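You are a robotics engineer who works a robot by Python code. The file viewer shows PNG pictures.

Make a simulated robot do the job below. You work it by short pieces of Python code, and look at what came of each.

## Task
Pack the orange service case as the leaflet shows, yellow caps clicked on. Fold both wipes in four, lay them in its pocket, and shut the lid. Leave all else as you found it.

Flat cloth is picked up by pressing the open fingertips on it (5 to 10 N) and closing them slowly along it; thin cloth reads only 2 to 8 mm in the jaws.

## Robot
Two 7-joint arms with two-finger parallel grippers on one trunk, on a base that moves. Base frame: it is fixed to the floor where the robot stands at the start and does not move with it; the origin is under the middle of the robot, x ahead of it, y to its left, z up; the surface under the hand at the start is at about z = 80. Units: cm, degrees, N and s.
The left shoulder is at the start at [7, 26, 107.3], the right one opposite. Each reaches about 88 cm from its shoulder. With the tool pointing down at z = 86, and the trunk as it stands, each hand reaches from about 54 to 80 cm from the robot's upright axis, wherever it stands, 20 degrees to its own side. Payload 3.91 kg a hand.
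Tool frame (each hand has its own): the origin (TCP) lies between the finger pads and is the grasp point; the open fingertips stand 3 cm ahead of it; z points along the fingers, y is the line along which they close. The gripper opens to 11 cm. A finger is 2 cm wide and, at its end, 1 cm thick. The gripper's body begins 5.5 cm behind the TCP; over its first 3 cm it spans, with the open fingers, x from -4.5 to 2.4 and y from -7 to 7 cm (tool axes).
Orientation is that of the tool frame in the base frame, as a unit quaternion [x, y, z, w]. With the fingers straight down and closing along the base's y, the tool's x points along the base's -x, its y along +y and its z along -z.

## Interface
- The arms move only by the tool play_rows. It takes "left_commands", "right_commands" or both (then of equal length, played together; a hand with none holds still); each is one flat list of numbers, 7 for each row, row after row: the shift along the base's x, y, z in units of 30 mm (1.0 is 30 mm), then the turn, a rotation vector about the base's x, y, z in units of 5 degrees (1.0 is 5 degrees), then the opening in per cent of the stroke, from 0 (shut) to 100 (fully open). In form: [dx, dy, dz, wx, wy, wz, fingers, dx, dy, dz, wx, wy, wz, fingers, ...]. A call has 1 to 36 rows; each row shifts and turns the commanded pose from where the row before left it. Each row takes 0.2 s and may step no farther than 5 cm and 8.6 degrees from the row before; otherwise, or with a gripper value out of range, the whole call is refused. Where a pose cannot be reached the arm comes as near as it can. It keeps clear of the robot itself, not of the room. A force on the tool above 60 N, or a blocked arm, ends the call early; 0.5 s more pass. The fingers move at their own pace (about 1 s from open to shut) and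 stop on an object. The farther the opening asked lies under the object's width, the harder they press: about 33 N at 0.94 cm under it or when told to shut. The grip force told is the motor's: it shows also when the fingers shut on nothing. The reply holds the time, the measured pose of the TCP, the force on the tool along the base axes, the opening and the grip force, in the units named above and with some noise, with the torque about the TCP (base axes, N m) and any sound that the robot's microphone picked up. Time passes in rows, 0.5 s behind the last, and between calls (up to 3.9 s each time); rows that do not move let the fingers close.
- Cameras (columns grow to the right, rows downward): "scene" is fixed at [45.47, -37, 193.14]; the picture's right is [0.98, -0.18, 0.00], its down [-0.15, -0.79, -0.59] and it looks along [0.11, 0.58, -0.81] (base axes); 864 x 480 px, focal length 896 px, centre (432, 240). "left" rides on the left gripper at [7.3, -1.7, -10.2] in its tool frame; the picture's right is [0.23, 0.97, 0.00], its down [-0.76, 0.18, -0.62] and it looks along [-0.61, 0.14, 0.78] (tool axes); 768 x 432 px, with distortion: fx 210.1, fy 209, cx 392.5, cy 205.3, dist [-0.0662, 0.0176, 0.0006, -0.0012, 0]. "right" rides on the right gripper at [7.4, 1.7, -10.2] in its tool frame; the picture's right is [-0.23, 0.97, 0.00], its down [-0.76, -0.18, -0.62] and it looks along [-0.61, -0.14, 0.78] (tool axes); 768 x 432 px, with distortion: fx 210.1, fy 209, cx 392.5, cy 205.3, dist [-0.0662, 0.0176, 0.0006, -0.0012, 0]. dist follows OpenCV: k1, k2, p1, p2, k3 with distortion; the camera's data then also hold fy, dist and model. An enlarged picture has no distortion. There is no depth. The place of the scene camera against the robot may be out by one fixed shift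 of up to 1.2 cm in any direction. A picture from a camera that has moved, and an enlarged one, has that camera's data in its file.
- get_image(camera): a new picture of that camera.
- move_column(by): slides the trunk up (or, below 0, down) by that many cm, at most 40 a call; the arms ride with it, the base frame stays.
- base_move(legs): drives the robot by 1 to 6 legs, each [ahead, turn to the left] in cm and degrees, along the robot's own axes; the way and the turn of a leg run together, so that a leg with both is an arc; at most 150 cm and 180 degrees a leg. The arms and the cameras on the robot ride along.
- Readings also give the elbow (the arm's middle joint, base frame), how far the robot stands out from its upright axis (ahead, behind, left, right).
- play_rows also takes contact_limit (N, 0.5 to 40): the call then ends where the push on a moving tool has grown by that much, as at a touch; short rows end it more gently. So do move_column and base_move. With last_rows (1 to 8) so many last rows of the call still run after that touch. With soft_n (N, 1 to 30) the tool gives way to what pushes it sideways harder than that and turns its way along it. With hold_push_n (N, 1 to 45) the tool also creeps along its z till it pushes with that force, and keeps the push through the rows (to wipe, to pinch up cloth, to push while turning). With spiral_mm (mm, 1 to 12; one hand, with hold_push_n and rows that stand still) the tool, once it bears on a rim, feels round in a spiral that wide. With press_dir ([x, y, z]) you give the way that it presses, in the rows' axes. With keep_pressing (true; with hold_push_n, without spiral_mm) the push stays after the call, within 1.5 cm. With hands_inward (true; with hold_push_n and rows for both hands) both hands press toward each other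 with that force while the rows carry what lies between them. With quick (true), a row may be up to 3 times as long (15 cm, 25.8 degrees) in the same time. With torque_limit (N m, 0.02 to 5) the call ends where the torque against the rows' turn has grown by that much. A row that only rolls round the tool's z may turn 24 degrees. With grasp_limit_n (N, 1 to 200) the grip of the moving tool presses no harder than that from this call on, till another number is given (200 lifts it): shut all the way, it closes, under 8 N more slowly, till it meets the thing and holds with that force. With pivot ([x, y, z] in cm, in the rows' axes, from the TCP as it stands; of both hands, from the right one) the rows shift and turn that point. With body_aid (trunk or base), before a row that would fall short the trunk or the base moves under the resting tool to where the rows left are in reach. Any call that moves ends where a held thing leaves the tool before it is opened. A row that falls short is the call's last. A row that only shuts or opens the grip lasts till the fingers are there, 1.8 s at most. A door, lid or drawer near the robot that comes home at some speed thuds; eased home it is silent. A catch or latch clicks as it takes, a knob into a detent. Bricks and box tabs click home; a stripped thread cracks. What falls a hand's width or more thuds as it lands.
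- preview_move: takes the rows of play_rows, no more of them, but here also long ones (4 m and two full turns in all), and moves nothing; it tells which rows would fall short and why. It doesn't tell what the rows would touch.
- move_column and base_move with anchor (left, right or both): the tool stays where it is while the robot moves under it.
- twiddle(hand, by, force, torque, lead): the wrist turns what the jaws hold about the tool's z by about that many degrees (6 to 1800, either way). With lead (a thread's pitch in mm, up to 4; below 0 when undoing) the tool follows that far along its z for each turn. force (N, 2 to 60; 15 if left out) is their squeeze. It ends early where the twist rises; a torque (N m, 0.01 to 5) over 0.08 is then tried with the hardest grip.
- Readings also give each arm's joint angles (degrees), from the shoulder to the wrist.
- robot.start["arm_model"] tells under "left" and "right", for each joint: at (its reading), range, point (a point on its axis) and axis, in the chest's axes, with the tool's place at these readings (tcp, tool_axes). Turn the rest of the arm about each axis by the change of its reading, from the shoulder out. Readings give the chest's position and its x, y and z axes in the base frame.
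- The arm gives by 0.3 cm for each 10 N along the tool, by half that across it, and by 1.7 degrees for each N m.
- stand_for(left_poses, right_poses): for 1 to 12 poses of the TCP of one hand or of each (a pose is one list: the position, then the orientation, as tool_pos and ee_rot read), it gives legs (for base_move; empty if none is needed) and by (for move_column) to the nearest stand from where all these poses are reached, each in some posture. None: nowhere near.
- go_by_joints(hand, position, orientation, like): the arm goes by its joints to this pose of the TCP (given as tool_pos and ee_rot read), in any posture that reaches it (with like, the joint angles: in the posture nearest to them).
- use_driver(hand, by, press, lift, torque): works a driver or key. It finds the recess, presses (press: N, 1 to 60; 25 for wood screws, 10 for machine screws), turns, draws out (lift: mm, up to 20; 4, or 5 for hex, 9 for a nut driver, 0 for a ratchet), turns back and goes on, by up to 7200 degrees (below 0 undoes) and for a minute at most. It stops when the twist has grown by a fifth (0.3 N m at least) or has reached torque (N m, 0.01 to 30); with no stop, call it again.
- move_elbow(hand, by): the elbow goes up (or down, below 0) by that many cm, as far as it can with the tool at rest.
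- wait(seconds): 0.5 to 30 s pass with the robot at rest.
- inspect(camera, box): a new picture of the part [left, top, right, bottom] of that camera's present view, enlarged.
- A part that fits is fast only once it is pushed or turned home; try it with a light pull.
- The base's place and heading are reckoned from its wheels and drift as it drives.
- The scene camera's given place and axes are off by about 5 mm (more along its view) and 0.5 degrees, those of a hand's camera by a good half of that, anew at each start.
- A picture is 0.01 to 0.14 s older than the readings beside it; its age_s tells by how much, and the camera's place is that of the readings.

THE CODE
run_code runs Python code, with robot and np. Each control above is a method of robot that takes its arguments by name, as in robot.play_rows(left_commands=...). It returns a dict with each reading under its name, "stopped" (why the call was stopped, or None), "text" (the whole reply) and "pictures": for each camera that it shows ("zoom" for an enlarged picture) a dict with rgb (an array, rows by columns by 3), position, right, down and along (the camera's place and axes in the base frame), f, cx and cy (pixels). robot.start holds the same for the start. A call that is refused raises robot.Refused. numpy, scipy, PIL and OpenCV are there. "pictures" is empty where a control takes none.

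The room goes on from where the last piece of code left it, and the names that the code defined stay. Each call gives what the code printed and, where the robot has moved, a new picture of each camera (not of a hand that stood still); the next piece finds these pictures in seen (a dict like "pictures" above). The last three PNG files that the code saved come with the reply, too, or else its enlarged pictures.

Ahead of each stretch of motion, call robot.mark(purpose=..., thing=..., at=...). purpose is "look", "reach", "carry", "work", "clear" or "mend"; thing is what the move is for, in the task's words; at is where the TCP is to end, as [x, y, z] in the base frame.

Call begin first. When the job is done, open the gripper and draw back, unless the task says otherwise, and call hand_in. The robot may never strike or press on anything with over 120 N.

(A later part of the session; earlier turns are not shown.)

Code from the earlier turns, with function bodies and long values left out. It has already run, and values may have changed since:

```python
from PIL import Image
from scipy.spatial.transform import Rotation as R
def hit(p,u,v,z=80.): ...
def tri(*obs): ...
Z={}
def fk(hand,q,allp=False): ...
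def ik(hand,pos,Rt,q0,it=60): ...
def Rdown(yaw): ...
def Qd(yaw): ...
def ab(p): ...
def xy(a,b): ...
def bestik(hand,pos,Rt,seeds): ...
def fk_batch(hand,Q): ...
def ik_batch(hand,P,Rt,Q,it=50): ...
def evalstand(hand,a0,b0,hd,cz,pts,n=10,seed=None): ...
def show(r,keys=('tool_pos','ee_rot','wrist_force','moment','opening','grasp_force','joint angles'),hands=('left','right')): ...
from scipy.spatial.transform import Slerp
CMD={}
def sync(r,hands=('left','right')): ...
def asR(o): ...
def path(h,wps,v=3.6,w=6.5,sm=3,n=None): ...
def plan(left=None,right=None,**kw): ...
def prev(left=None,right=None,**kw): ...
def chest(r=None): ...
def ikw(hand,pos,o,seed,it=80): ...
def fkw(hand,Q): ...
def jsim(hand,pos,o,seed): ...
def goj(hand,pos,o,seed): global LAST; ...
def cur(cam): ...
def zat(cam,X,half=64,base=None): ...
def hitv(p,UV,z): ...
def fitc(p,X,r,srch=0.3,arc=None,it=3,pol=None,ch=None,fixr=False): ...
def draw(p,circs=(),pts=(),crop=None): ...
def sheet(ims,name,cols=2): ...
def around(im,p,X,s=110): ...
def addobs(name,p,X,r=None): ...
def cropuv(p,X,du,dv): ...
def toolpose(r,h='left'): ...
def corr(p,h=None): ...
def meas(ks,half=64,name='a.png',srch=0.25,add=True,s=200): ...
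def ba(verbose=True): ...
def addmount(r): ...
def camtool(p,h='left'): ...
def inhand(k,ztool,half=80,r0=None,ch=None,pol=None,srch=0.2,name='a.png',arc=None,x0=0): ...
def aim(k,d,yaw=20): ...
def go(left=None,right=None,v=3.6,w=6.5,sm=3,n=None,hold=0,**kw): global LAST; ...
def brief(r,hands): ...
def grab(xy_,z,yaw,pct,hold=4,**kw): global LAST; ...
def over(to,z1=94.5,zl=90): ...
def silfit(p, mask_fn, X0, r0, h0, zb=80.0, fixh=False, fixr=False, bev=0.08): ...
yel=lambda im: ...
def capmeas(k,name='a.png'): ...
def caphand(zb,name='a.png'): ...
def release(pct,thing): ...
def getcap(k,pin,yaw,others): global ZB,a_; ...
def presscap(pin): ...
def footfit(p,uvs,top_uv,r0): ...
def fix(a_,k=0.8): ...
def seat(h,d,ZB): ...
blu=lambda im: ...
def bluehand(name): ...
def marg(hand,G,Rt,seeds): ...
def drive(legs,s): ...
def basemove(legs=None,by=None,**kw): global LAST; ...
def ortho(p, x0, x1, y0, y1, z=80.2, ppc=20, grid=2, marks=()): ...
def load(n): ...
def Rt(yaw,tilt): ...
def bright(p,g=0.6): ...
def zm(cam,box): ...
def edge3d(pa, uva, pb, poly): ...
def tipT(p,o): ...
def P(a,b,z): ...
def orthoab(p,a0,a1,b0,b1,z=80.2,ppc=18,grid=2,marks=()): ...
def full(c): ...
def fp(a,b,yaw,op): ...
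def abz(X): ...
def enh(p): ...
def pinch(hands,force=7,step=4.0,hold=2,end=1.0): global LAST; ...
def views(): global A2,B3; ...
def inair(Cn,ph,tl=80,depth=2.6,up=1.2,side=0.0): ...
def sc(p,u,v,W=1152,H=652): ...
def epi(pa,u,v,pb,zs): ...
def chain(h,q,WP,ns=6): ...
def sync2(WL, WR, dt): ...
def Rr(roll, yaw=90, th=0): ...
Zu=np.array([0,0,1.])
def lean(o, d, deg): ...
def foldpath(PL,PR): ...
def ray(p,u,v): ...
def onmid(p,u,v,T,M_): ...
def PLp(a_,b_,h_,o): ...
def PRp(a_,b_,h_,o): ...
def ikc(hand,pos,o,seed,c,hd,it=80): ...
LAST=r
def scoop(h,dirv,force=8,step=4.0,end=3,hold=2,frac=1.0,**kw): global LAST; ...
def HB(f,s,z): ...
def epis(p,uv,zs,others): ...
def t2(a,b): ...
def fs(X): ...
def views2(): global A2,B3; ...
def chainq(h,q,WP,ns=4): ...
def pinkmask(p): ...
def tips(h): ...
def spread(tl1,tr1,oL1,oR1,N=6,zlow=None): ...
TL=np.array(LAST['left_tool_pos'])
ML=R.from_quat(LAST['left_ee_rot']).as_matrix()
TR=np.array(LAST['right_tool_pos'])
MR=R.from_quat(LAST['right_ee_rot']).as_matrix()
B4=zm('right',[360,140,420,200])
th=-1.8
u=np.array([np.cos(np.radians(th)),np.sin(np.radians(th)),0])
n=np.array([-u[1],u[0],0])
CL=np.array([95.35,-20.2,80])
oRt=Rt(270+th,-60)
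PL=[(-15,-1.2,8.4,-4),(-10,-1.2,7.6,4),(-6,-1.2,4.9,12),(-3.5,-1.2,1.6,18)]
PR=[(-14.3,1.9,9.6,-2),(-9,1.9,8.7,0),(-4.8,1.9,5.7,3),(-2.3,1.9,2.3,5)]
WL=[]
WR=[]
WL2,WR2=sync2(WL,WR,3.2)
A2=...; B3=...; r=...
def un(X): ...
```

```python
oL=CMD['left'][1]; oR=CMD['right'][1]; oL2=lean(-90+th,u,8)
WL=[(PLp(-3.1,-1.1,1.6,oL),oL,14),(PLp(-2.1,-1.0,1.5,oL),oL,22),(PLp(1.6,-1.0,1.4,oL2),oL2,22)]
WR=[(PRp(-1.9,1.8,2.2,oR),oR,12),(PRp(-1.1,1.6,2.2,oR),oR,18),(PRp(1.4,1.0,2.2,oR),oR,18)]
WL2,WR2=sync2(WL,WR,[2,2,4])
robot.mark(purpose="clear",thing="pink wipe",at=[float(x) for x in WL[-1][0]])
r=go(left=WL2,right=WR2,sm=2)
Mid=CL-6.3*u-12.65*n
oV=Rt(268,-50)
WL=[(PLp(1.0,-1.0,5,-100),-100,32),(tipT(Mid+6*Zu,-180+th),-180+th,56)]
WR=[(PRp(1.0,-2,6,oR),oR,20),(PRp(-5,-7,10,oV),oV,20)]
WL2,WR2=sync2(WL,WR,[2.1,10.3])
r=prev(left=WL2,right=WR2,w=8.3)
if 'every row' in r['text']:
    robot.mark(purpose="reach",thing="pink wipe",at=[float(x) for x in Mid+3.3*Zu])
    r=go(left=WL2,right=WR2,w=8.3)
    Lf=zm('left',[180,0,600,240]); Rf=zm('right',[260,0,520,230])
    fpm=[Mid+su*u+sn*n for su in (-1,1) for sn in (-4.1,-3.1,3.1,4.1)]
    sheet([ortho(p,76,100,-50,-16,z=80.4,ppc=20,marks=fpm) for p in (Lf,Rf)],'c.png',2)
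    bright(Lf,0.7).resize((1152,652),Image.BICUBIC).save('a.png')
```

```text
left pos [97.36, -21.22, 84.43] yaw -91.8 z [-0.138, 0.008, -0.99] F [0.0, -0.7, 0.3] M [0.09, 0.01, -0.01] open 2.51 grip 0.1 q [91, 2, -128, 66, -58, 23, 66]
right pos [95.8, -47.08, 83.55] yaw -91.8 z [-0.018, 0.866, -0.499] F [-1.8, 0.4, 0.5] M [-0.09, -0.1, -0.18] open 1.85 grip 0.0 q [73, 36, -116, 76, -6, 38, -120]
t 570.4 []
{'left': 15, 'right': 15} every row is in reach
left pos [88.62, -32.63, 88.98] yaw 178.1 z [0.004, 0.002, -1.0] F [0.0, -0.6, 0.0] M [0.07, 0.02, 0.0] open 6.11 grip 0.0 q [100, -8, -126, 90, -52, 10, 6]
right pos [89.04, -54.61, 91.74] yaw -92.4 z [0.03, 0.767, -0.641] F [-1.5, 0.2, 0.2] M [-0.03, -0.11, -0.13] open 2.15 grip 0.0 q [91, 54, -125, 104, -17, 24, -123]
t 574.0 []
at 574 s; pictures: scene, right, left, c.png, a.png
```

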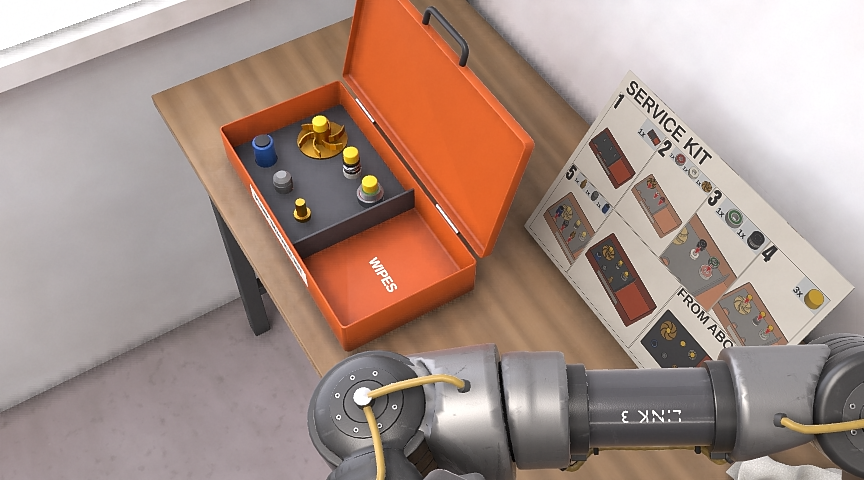

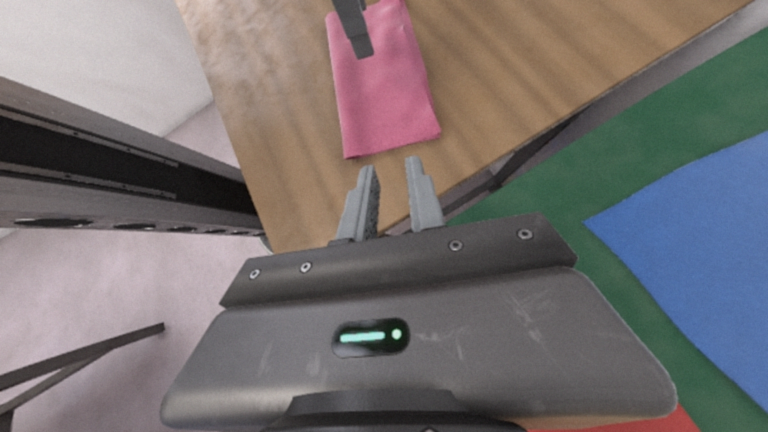

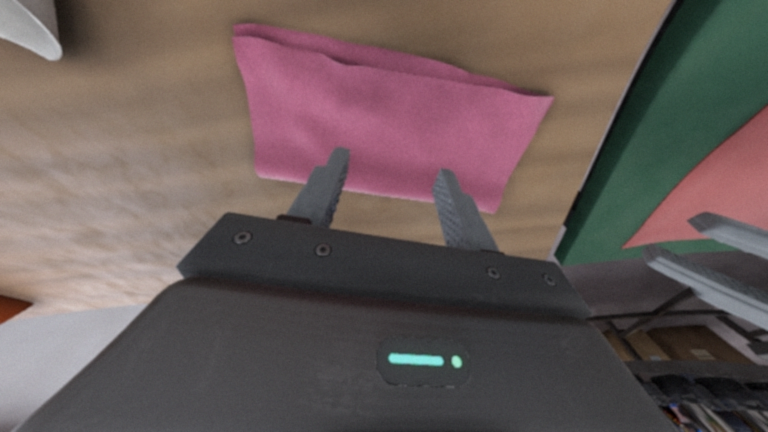

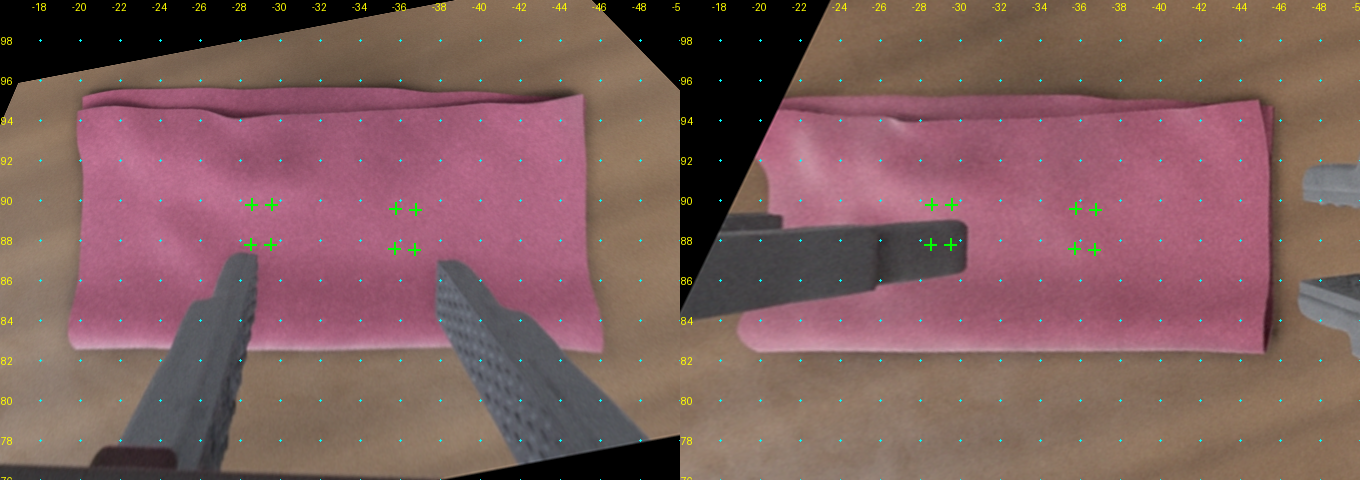

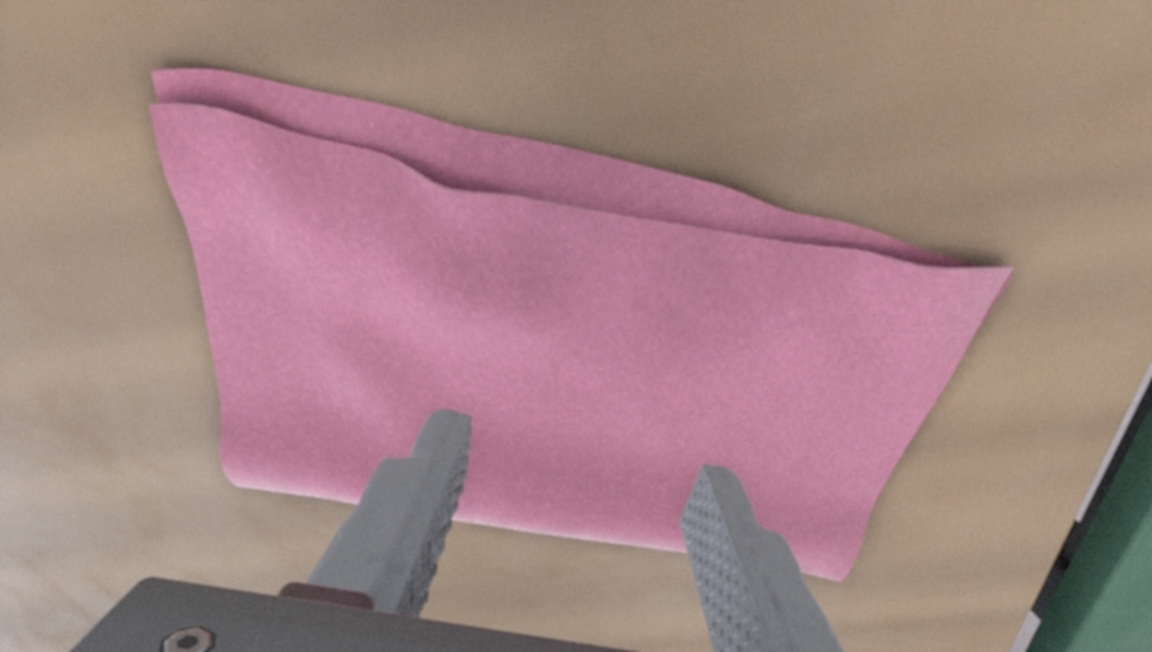

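```python
print(CMD)
print(LAST['text'])
p=full('scene'); pl=full('left'); pr=full('right')
```

```text
{'left': [array([ 88.66, -32.65,  89.  ]), Rotation.from_matrix(array([[ 1.  , -0.03,  0.  ],
                            [-0.03, -1.  , -0.  ],
                            [ 0.  ,  0.  , -1.  ]])), 56], 'right': [array([ 89.15, -54.64,  91.93]), Rotation.from_matrix(array([[ 0.02,  1.  ,  0.03],
                            [ 0.64, -0.03,  0.77],
                            [ 0.77,  0.  , -0.64]])), 20]}
clock: 574.0
left_tool_pos: [88.62, -32.63, 88.98]
left_ee_rot: [1.0, -0.017, 0.002, -0.001]
left_wrist_force: [0.0, -0.6, 0.0]
left_moment: [0.07, 0.02, 0.0]
left_opening: 6.11
left_grasp_force: 0.0
left_joint angles: [100.4, -8.0, -126.5, 89.9, -52.2, 10.1, 6.1]
left_elbow: [84.2, -13.6, 129.1]
right_tool_pos: [89.04, -54.61, 91.74]
right_ee_rot: [0.654, 0.627, 0.305, -0.294]
right_wrist_force: [-1.5, 0.2, 0.2]
right_moment: [-0.03, -0.11, -0.13]
right_opening: 2.15
right_grasp_force: 0.0
right_joint angles: [90.9, 53.8, -124.6, 104.2, -16.7, 23.9, -123.4]
right_elbow: [71.6, -86.9, 122.8]
left joints allow a turn about the tool's z of: [190.0, -180.0]
right joints allow a turn about the tool's z of: [300.0, -50.0]
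trunk travel left (down, up): [-75.3, 18.7]
robot x, y, heading: [39.96, -31.75, -0.2]
stands out: [58.0, 28.0, 32.0, 63.0]
chest position: [40.29, -31.77, 124.21]
chest axes: [[1.0, -0.0017, -0.0001], [0.0017, 1.0, -0.0001], [0.0001, 0.0001, 1.0]]
at 574 s; pictures: none, as the robot has not moved
```

```python
bright(p,1.0).save('s0.png'); bright(pr,1.0).save('r0.png'); bright(pl,1.0).save('l0.png')
```

```text
at 574 s; pictures: s0.png, r0.png, l0.png
```

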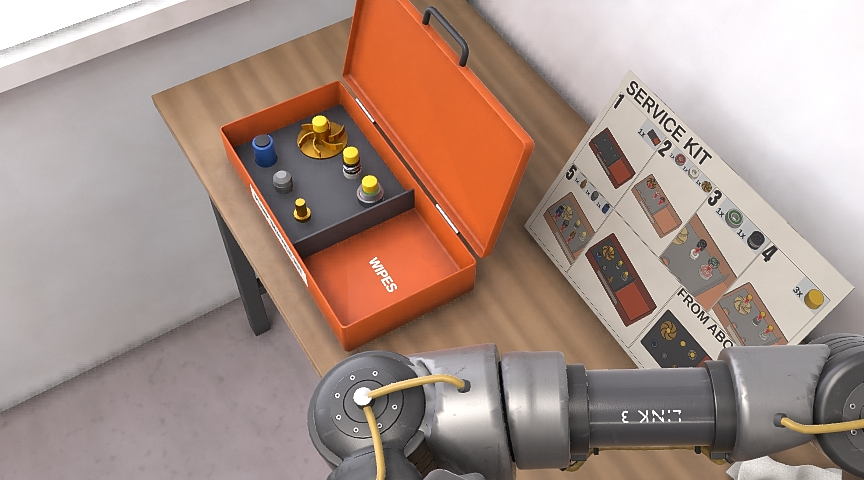

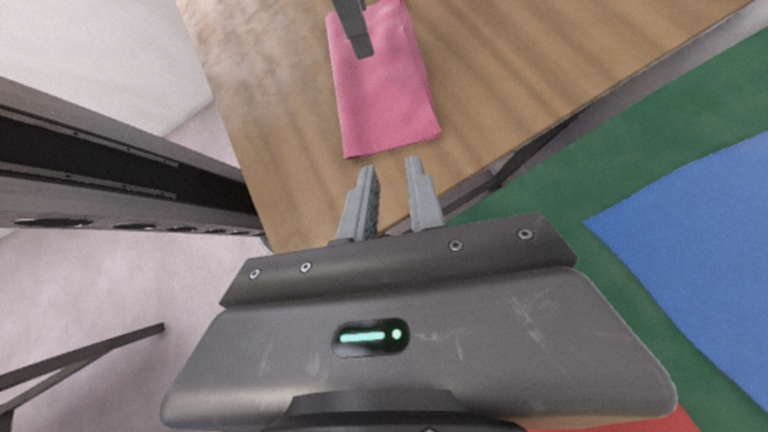

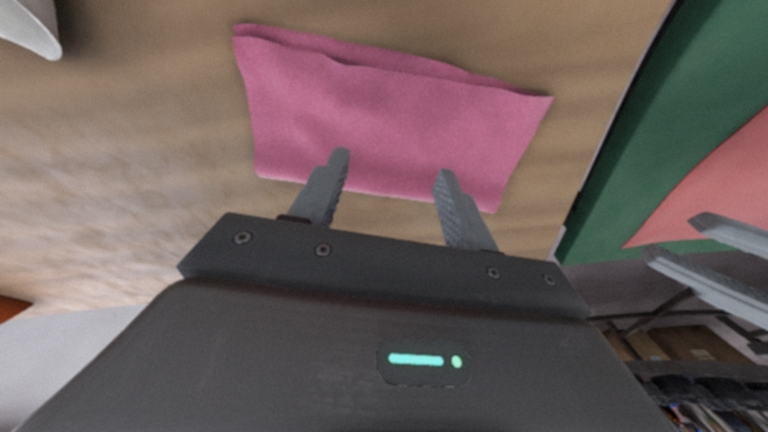

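```python
robot.mark(purpose='reach',thing='pink wipe',at=[88.6,-32.65,83.2])
r=go(left=[([88.62,-32.65,83.55],None,56,2.2)])
robot.mark(purpose='work',thing='pink wipe',at=[88.6,-32.65,83.2])
r=scoop('left',[-0.03,0,0],force=8,step=4,end=2,grasp_limit_n=15)
pl=full('left'); pr=full('right')
bright(pl,0.8).save('l0.png'); bright(pr,0.8).save('r0.png')
z=zm('right',[290,0,500,170]); bright(z,0.8).save('z0.png')
```

```text
left pos [88.61, -32.61, 83.58] yaw 178.1 z [0.006, 0.002, -1.0] F [0.2, -0.8, 0.6] M [0.1, 0.03, 0.0] open 6.11 grip 0.0 q [92, -8, -127, 84, -53, 6, 2]
t 575.4 []
left pos [88.47, -32.66, 83.31] yaw 178.4 z [0.002, 0.006, -1.0] F [-1.4, -0.2, 8.8] M [0.18, 0.02, 0.01] open 0.92 grip 15.5 q [92, -9, -127, 83, -54, 6, 2]
t 581.8 []
at 582 s; pictures: scene, left, l0.png, r0.png, z0.png
```

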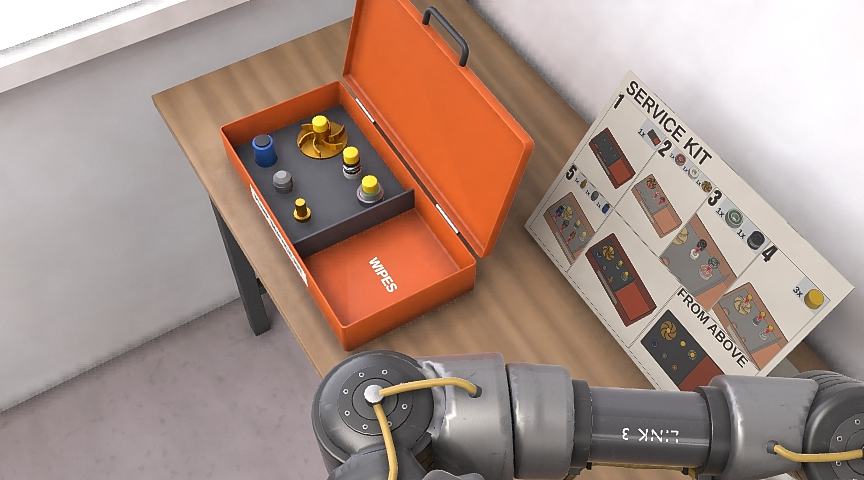

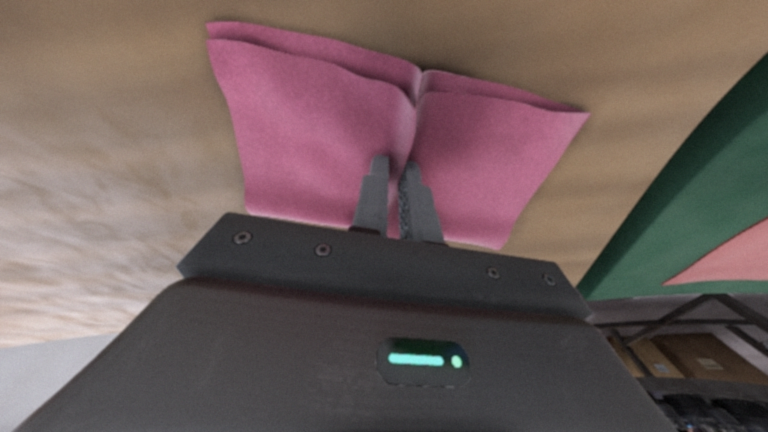

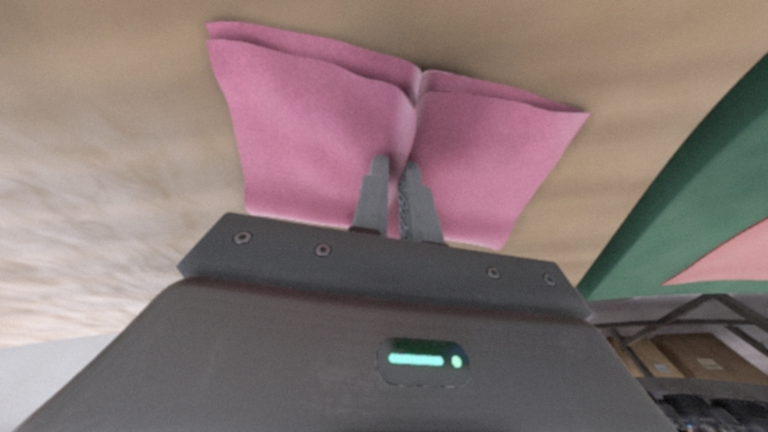

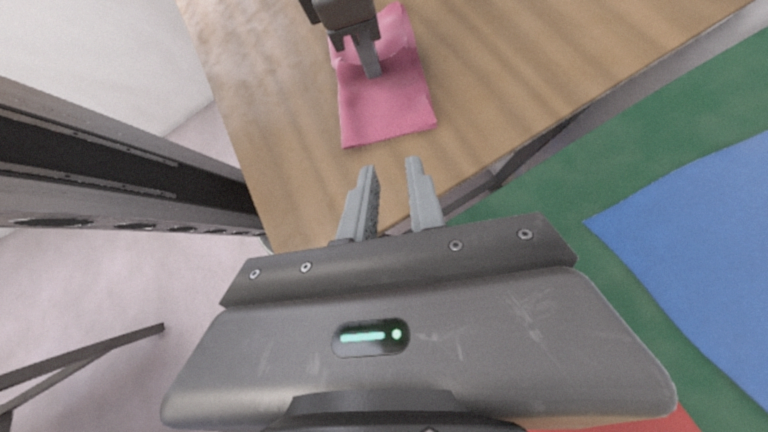

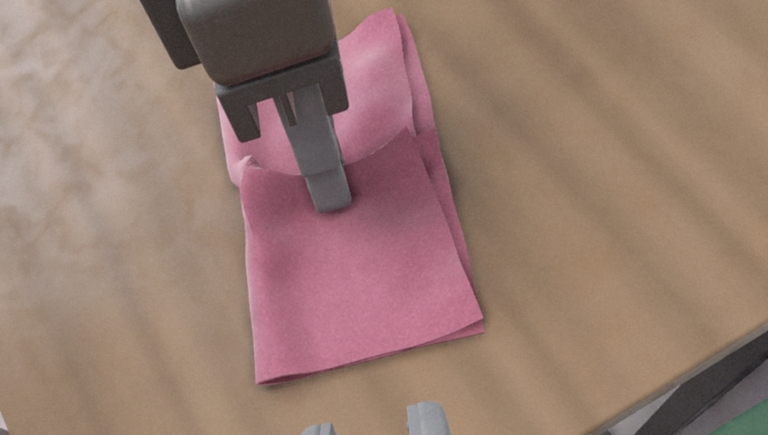

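```python
robot.mark(purpose='carry',thing='pink wipe',at=[88.5,-32.65,99])
CMD['left'][0]=np.array([88.55,-32.65,83.1])
r=go(left=[([88.55,-32.65,85.0],None,0,1.0),([88.55,-32.65,99],None,0,2.2)])
pl=full('left'); pr=full('right')
bright(pl,0.8).save('l0.png'); bright(pr,0.8).save('r0.png')
```

```text
left pos [88.45, -32.65, 98.84] yaw 178.3 z [0.004, 0.004, -1.0] F [-0.1, -0.5, -0.2] M [0.05, 0.0, -0.02] open 0.4 grip 16.9 q [109, -4, -116, 95, -61, 16, 7]
t 584.5 []
at 585 s; pictures: scene, left, l0.png, r0.png
```

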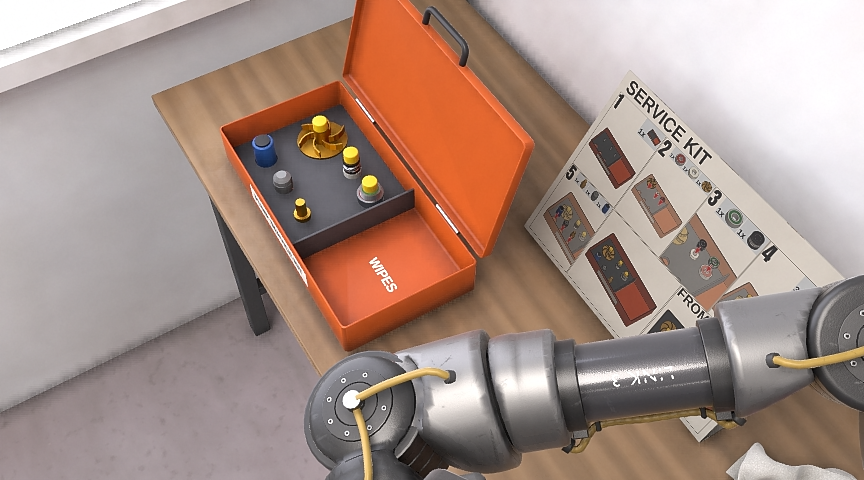

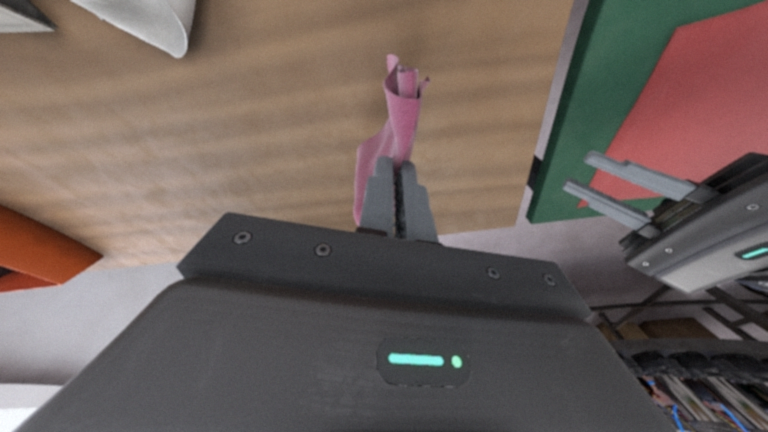

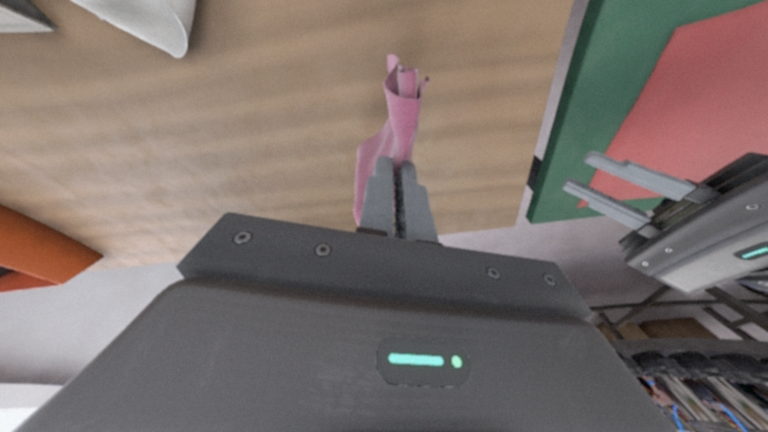

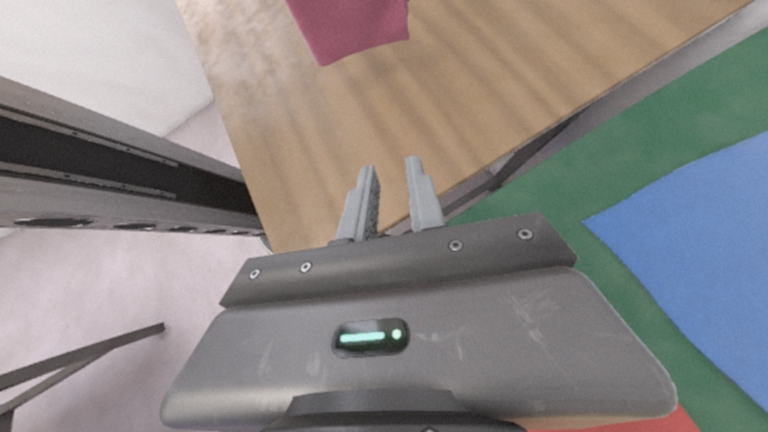

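```python
z1=zm('left',[300,30,520,240]); z2=zm('right',[250,0,470,124])
bright(z1,0.8).save('z0.png'); bright(z2,0.8).save('z1.png')
for yaw in (-70,-250):
    print(yaw)
    WL=[(P(66,-20,104),-181.8+(yaw+181.8)*0.45,0),(P(63,5,104),-181.8+(yaw+181.8)*0.85,0),(P(68,19,98),yaw,0),(P(69,19,94),yaw,0),(P(60,19,85),yaw,0),(P(57,19,85),yaw,0)]
    try:
        r=prev(left=WL,v=6,w=8)
        print(chain('left',np.array(LAST['left_joint angles']),WL))
    except Exception as e: print(e)
```

```text
-70
{'left': 21} left hand would fall short: row 6, 7, 8, 9, 10, 11, 12, 13, 14, 15, 16, 17, 18, 19, 20, 21 (row 6: joint 3, 4 at its end (1 is at the shoulder); short by 1.0 cm and 2.0 degrees; another posture of the arm reaches the last pose; with body_aid the robot looks for a place from which the rows are in reach)
too many values to unpack (expected 2)
-250
{'left': 20} left hand would fall short: row 6, 7, 8, 9, 10, 11, 12, 13, 14, 15, 16, 17, 18, 19, 20 (row 6: joint 3, 4 at its end (1 is at the shoulder); short by 0.6 cm and 1.0 degrees; another posture of the arm reaches the last pose; with body_aid the robot looks for a place from which the rows are in reach)
too many values to unpack (expected 2)
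at 586 s; pictures: scene, z0.png, z1.png
```

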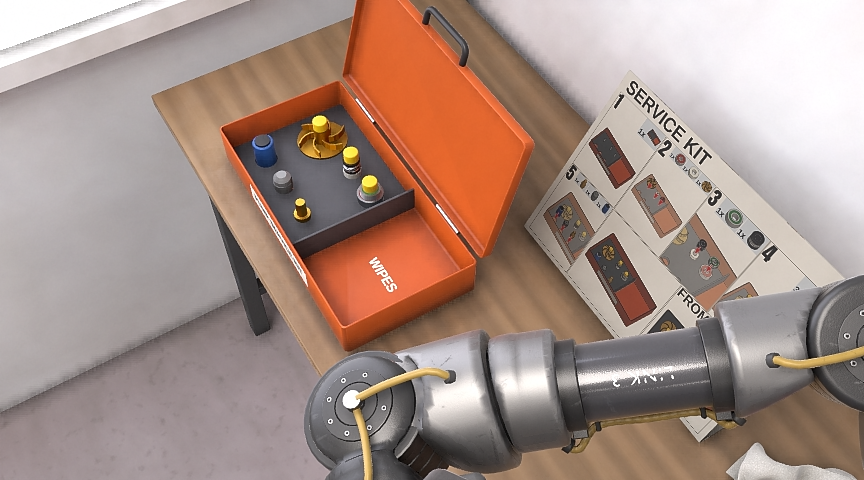

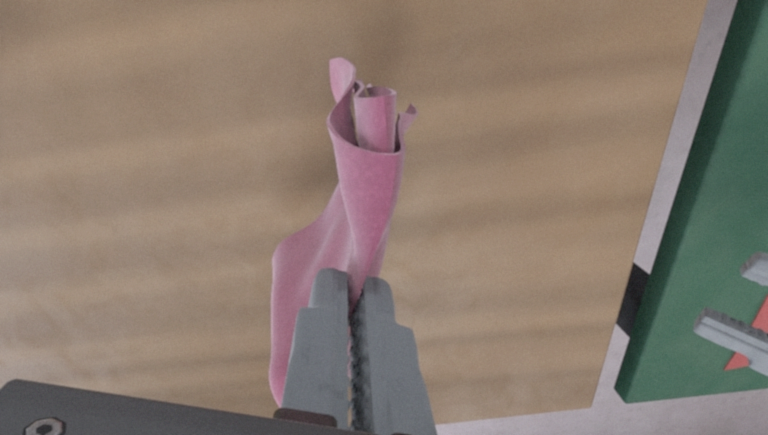

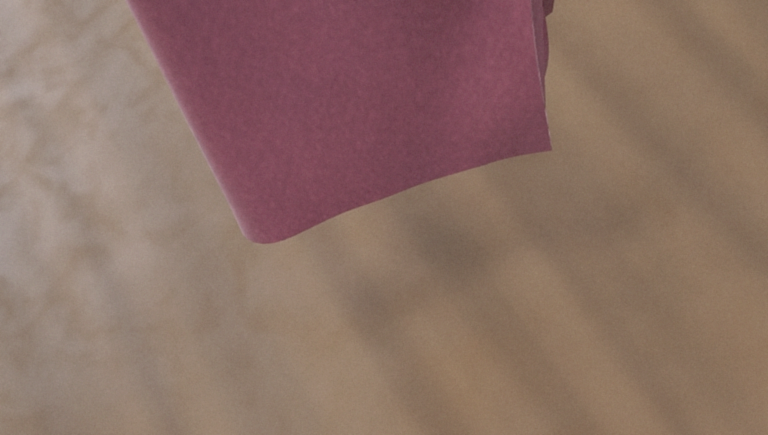

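```python
def trial(h,hd,dz,WP,q=None,axis=None,ns=5,verbose=True):
    c0,_=chest(); h0=LAST['robot x, y, heading'][2]; ax=np.array([*LAST['robot x, y, heading'][:2],0])
    Rz=R.from_euler('z',hd-h0,degrees=True); ax1=ax if axis is None else np.array([*axis,0])
    c=ax1+Rz.apply(c0-ax)+Zu*dz
    p0=ax1+Rz.apply(CMD[h][0]-ax)+Zu*dz; R0=Rz*CMD[h][1]
    q=np.array(LAST[h+'_joint angles']) if q is None else q
    if verbose: print('hd',hd,'dz',dz,'start ab',np.round(ab(p0),1),p0[2])
    for w_ in WP:
        p,o=w_[0],asR(w_[1]); sl=Slerp([0,1],R.concatenate([R0,o])); we=0; wm=99
        for s in np.linspace(0,1,ns+1)[1:]:
            q,e,m=ikc(h,p0+(np.array(p)-p0)*s,sl(s),q,c,hd,it=50); we=max(we,e); wm=min(wm,m)
        p0,R0=np.array(p,float),o
        if verbose: print('   ',np.round(ab(p),1),round(p[2],1),np.round(q).astype(int).tolist(),round(float(we),2),round(float(wm),1))
    return q
Av=np.array([np.cos(np.radians(20)),np.sin(np.radians(20)),0]); Bv=np.cross(Zu,Av)
for hd,dz in ((20,0),(30,0),(20,8),(0,0)):
    WP=[(P(76,-25,104),-135),(P(72,-8,104),-105),(P(63,8,104),-80),(P(64,19,103),-70),(P(68,19,95),-70),(P(60,19,85),-70),(P(56,19,85),lean(-70,-Av,12))]
    trial('left',hd,dz,WP)
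```

```text
hd 20 dz 0 start ab [ 75.3 -44.2] 98.99999999999999
    [ 76. -25.] 104.0 [119, 23, -123, 113, -61, 17, 21] 0.0 23.1
    [72. -8.] 104.0 [124, 49, -129, 120, -69, 13, 32] 0.0 14.9
    [63.  8.] 104.0 [146, 77, -143, 121, -84, 10, 29] 1.13 0.0
    [64. 19.] 103.0 [147, 81, -145, 96, -84, 8, 11] 3.46 0.0
    [68. 19.] 95.0 [113, 77, -127, 88, -76, 6, 10] 1.81 0.0
    [60. 19.] 85.0 [80, 86, -108, 95, -63, -3, 9] 0.0 9.7
    [56. 19.] 85.0 [56, 98, -94, 107, -41, -7, 5] 0.0 24.2
hd 30 dz 0 start ab [ 74.7 -35.8] 99.0
    [ 76. -25.] 104.0 [117, 9, -121, 101, -59, 21, 15] 0.0 21.5
    [72. -8.] 104.0 [120, 33, -126, 110, -64, 17, 28] 0.0 19.5
    [63.  8.] 104.0 [128, 59, -133, 114, -75, 13, 29] 0.0 9.4
    [64. 19.] 103.0 [125, 63, -134, 91, -77, 15, 14] 0.0 6.8
    [68. 19.] 95.0 [107, 58, -126, 81, -69, 12, 12] 0.0 8.4
    [60. 19.] 85.0 [88, 69, -116, 90, -62, 0, 11] 0.0 15.8
    [56. 19.] 85.0 [75, 83, -102, 103, -51, -9, 6] 0.0 23.2
hd 20 dz 8 start ab [ 75.3 -44.2] 106.99999999999999
    [ 76. -25.] 104.0 [108, 23, -123, 110, -61, 7, 20] 0.0 23.3
    [72. -8.] 104.0 [110, 50, -126, 118, -66, 2, 30] 0.0 17.5
    [63.  8.] 104.0 [119, 80, -129, 118, -79, 0, 27] 0.0 5.0
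    [64. 19.] 103.0 [116, 84, -125, 95, -80, 2, 11] 0.0 3.6
    [68. 19.] 95.0 [92, 75, -117, 83, -65, 3, 9] 0.0 7.6
    [60. 19.] 85.0 [62, 80, -103, 87, -49, -3, 7] 0.0 21.5
    [56. 19.] 85.0 [42, 89, -95, 98, -26, -7, 4] 0.0 38.6
hd 0 dz 0 start ab [ 72.1 -60.8] 99.0
    [ 76. -25.] 104.0 [127, 51, -128, 133, -69, 11, 31] 0.0 10.9
    [72. -8.] 104.0 [152, 85, -138, 137, -84, 13, 34] 6.93 0.0
    [63.  8.] 104.0 [34, 129, -62, 128, -54, 13, 22] 9.54 0.0
    [64. 19.] 103.0 [31, 127, -72, 105, -49, 21, 13] 0.0 18.3
    [68. 19.] 95.0 [22, 115, -72, 99, -41, 17, 16] 0.0 22.5
    [60. 19.] 85.0 [22, 109, -95, 101, -17, 8, 16] 0.0 32.2
    [56. 19.] 85.0 [7, 109, -108, 106, 21, 0, 15] 0.0 36.4
at 586 s; pictures: none, as the robot has not moved
```

```python
print(list(Z.keys()))
ims=[bright(Z[k],0.9).resize((768,435)) for k in ('lw3','lw2','rw1')]
sheet(ims,'w0.png',2)
orthoab(Z['lw3'],74,106,-58,-22,z=81,ppc=20).save('w1.png')
trial('left',27,0,[(P(76,-22,103),-135),(P(72,-8,104),-105),(P(64,8,104),-80),(P(64,19,103),-70),(P(68,19,95),-70),(P(60,19,85),-70),(P(56,19,85),lean(-70,-Av,12))])
for k in ('lw3','lw2','rw1'): print(k,np.round(Z[k]['position'],1),np.round(Z[k]['along'],2))
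```

```text
['s_pins', 'l_pins', 's_holes', 's_imp', 's_p', 'r_p', 'l_p', 's_br', 'r1_w', 'r1_g', 'l1_g', 'r1_p', 'l1_p', 'l1_c', 'g_cap', 'g_fit', 'w_left', 'rw1', 'rp1', 'lw2', 'rp2', 'lw3']
hd 27 dz 0 start ab [ 75.  -38.3] 99.0
    [ 76. -22.] 103.0 [116, 17, -123, 106, -60, 18, 14] 0.0 23.1
    [72. -8.] 104.0 [121, 38, -127, 113, -66, 16, 29] 0.0 18.4
    [64.  8.] 104.0 [130, 63, -134, 114, -77, 13, 29] 0.0 7.3
    [64. 19.] 103.0 [129, 68, -136, 93, -80, 13, 14] 0.0 3.9
    [68. 19.] 95.0 [108, 64, -127, 84, -71, 10, 12] 0.0 5.9
    [60. 19.] 85.0 [87, 74, -115, 92, -63, -2, 10] 0.0 14.4
    [56. 19.] 85.0 [70, 88, -100, 104, -50, -9, 5] 0.0 22.9
lw3 [ 85.2  -3.9 110.4] [ 0.15 -0.6  -0.78]
lw2 [ 72.3  14.3 126.3] [ 0.14 -0.61 -0.78]
rw1 [ 68.7 -46.2 116.2] [ 0.61 -0.14 -0.78]
at 586 s; pictures: w0.png, w1.png
```

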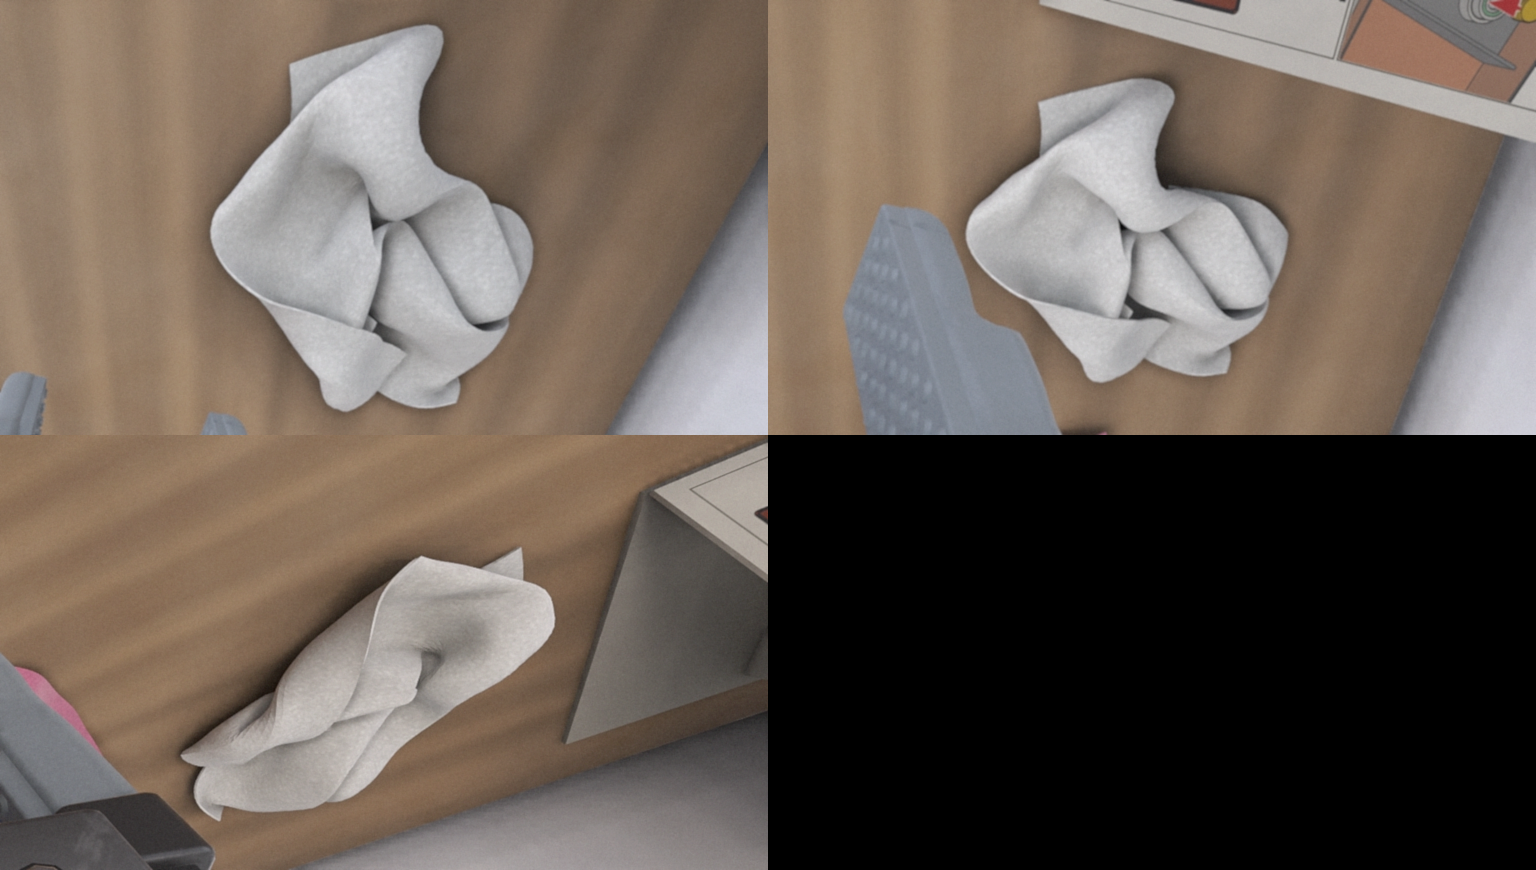

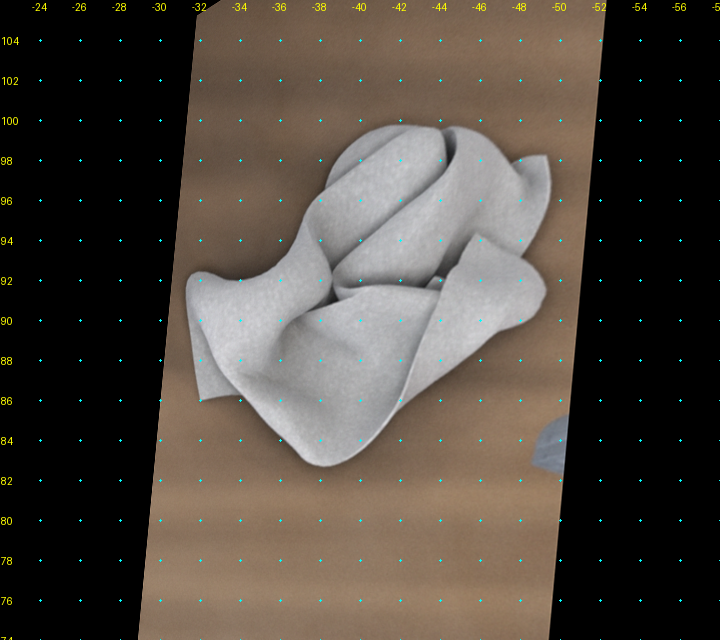

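```python
trial('left',26,6,[(P(76,-22,104),-135),(P(72,-8,104),-105),(P(64,8,104),-80),(P(64,19,103),-70),(P(68,19,95),-70),(P(60,19,85),-70),(P(56,19,85),lean(-70,-Av,12))])
robot.mark(purpose='carry',thing='pink wipe',at=[float(x) for x in P(66,19,103)])
CL0={h:[CMD[h][0].copy(),CMD[h][1],CMD[h][2]] for h in CMD}
basemove(by=6)
basemove(legs=[[0,26]])
pl=full('left'); pr=full('right'); ps=full('scene')
bright(pl,0.8).save('l0.png'); bright(pr,0.8).save('r0.png')
```

```text
hd 26 dz 6 start ab [ 75.1 -39.1] 105.0
    [ 76. -22.] 104.0 [110, 19, -123, 105, -60, 12, 13] 0.0 23.3
    [72. -8.] 104.0 [112, 40, -125, 113, -65, 7, 29] 0.0 19.3
    [64.  8.] 104.0 [119, 66, -130, 114, -74, 5, 28] 0.0 10.3
    [64. 19.] 103.0 [117, 72, -130, 93, -76, 7, 13] 0.0 8.4
    [68. 19.] 95.0 [96, 65, -121, 81, -66, 7, 11] 0.0 10.6
    [60. 19.] 85.0 [73, 72, -109, 86, -55, -3, 8] 0.0 20.0
    [56. 19.] 85.0 [56, 84, -97, 98, -38, -9, 3] 0.0 31.5
left pos [88.46, -32.65, 104.78] yaw 178.3 z [0.004, 0.004, -1.0] F [0.1, -0.6, -0.2] M [0.07, 0.02, -0.02] open 0.4 grip 16.2 q [109, -4, -116, 95, -61, 16, 7]
right pos [89.04, -54.69, 97.63] yaw -92.3 z [0.028, 0.767, -0.641] F [-1.5, 0.2, 0.5] M [-0.07, -0.12, -0.14] open 2.15 grip 0.0 q [91, 54, -125, 104, -16, 24, -124]
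t 587.2 []
[39.96, -31.75, -0.2] [40.33, -31.82, 130.36]
left pos [83.98, -11.33, 104.89] yaw -155.8 z [0.001, 0.004, -1.0] F [0.2, -0.5, -0.3] M [0.06, 0.04, -0.03] open 0.4 grip 16.7 q [109, -4, -116, 95, -61, 16, 7]
right pos [94.15, -30.83, 97.73] yaw -66.3 z [-0.31, 0.701, -0.642] F [-1.3, -0.4, 0.3] M [-0.01, -0.12, -0.13] open 2.15 grip 0.1 q [91, 54, -125, 104, -16, 24, -124]
t 589.6 []
[40.34, -31.98, 26.2] [40.29, -31.7, 130.36]
at 590 s; pictures: scene, right, left, l0.png, r0.png
```

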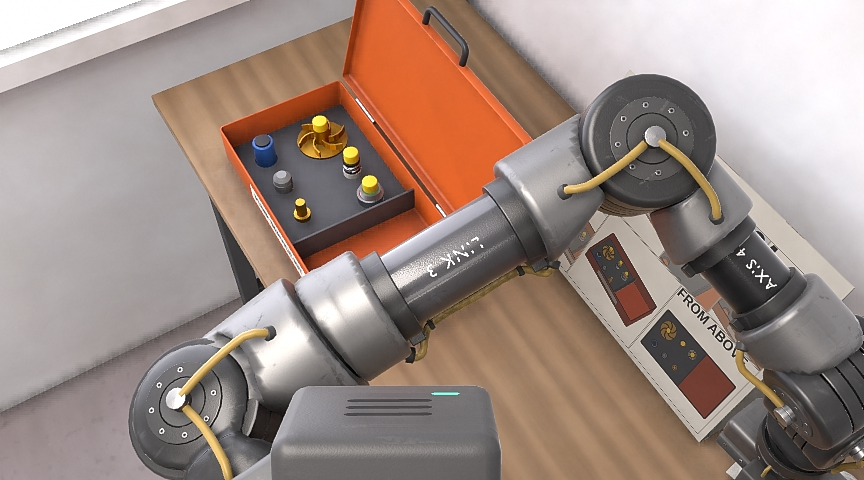

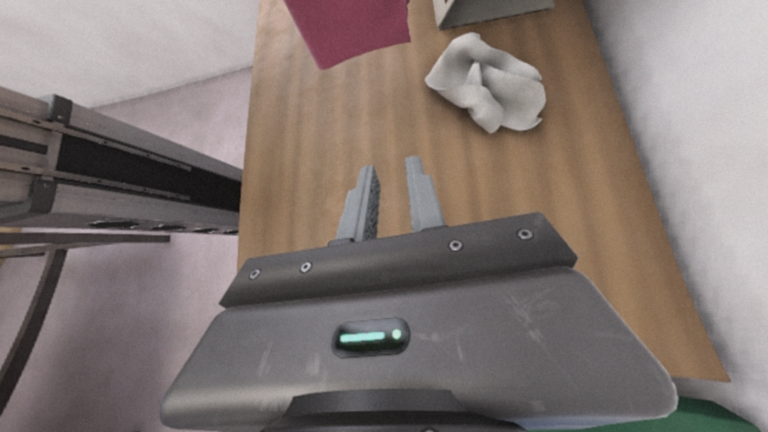

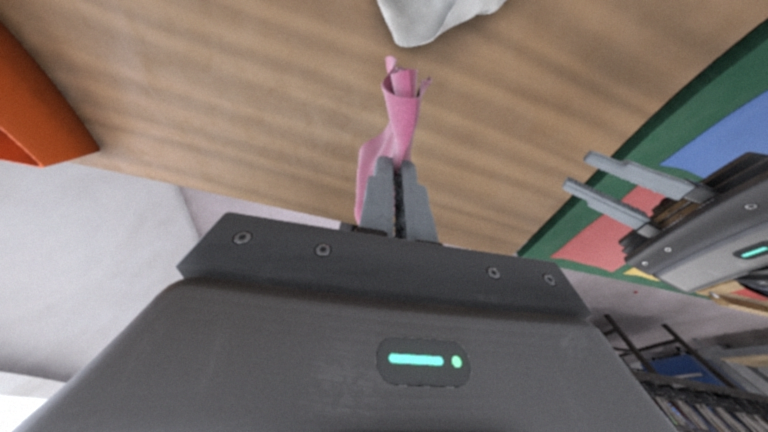

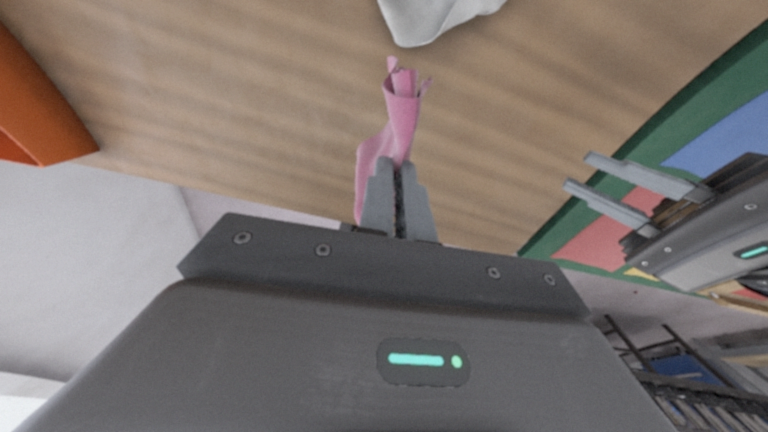

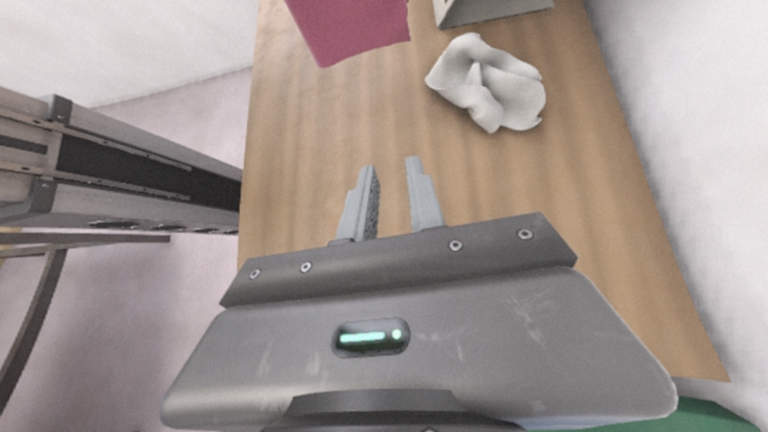

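```python
def plane_hit(p,u_,v_,p0,nn):
    d=ray(p,u_,v_); d=d[1] if isinstance(d,tuple) else d
    o=np.array(p['position']); t=((p0-o)@nn)/(d@nn); return o+t*d
T=CMD['left'][1].as_matrix(); tp=tips('left')
for uv in ((320,68),(410,40),(365,52)):
    q=plane_hit(pr,*uv,tp,T[:,1]); print(uv,np.round((q-tp)@T,1))
Tr=CMD['right'][1].as_matrix()
for xx in (2.4,3.2):
  for uv in ((160,420),(675,400),(222,312),(578,267),(248,260),(541,213)):
    q=plane_hit(pr,*uv,CMD['right'][0]+xx*Tr[:,0],Tr[:,0]); print(xx,uv,np.round((q-CMD['right'][0])@Tr,1))
Z['rw4']=zm('right',[400,10,580,150]); bright(Z['rw4'],0.9).save('z0.png')
```

```text
(320, 68) [-7.  -0.  13.1]
(410, 40) [ 5.4 -0.  12.9]
(365, 52) [-0.5  0.  12.8]
2.4 (160, 420) [  2.4  -4.7 -10.1]
2.4 (675, 400) [  2.4   4.9 -10.1]
2.4 (222, 312) [ 2.4 -4.9 -7.8]
2.4 (578, 267) [ 2.4  5.1 -7.8]
2.4 (248, 260) [ 2.4 -5.1 -5.8]
2.4 (541, 213) [ 2.4  5.3 -5.8]
3.2 (160, 420) [  3.2  -3.7 -10.2]
3.2 (675, 400) [  3.2   4.4 -10.2]
3.2 (222, 312) [ 3.2 -3.8 -8.3]
3.2 (578, 267) [ 3.2  4.6 -8.2]
3.2 (248, 260) [ 3.2 -4.1 -6.6]
3.2 (541, 213) [ 3.2  4.7 -6.5]
at 590 s; pictures: z0.png
```

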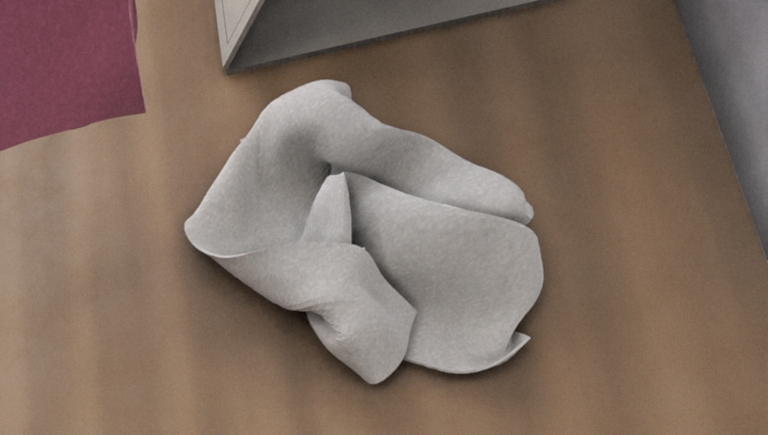

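```python
WL=[(P(75,-22,105.5),-132,0),(P(71,-5,105.5),-103,0),(P(67,10,105.5),-79,0),(P(67,19.3,105),-70,0)]
r=prev(left=WL,v=3.6,w=6)
if 'every row' in r['text']:
    r=go(left=WL,v=3.6,w=6,sm=4)
    pl=full('left'); ps=full('scene')
    bright(pl,0.8).save('l0.png')
    orthoab(pl,46,80,4,34,z=80.45,ppc=20,marks=[(63,19)]).save('o0.png')
    orthoab(pl,46,80,4,34,z=87.8,ppc=20,marks=[(63,19)]).save('o1.png')
```

```text
{'left': 19} every row is in reach
left pos [56.32, 41.06, 104.98] yaw -69.8 z [-0.002, 0.001, -1.0] F [0.3, -0.8, 0.0] M [0.09, 0.04, -0.03] open 0.4 grip 16.5 q [121, 65, -136, 87, -73, 13, 13]
t 594.9 []
at 595 s; pictures: scene, left, l0.png, o0.png, o1.png
```

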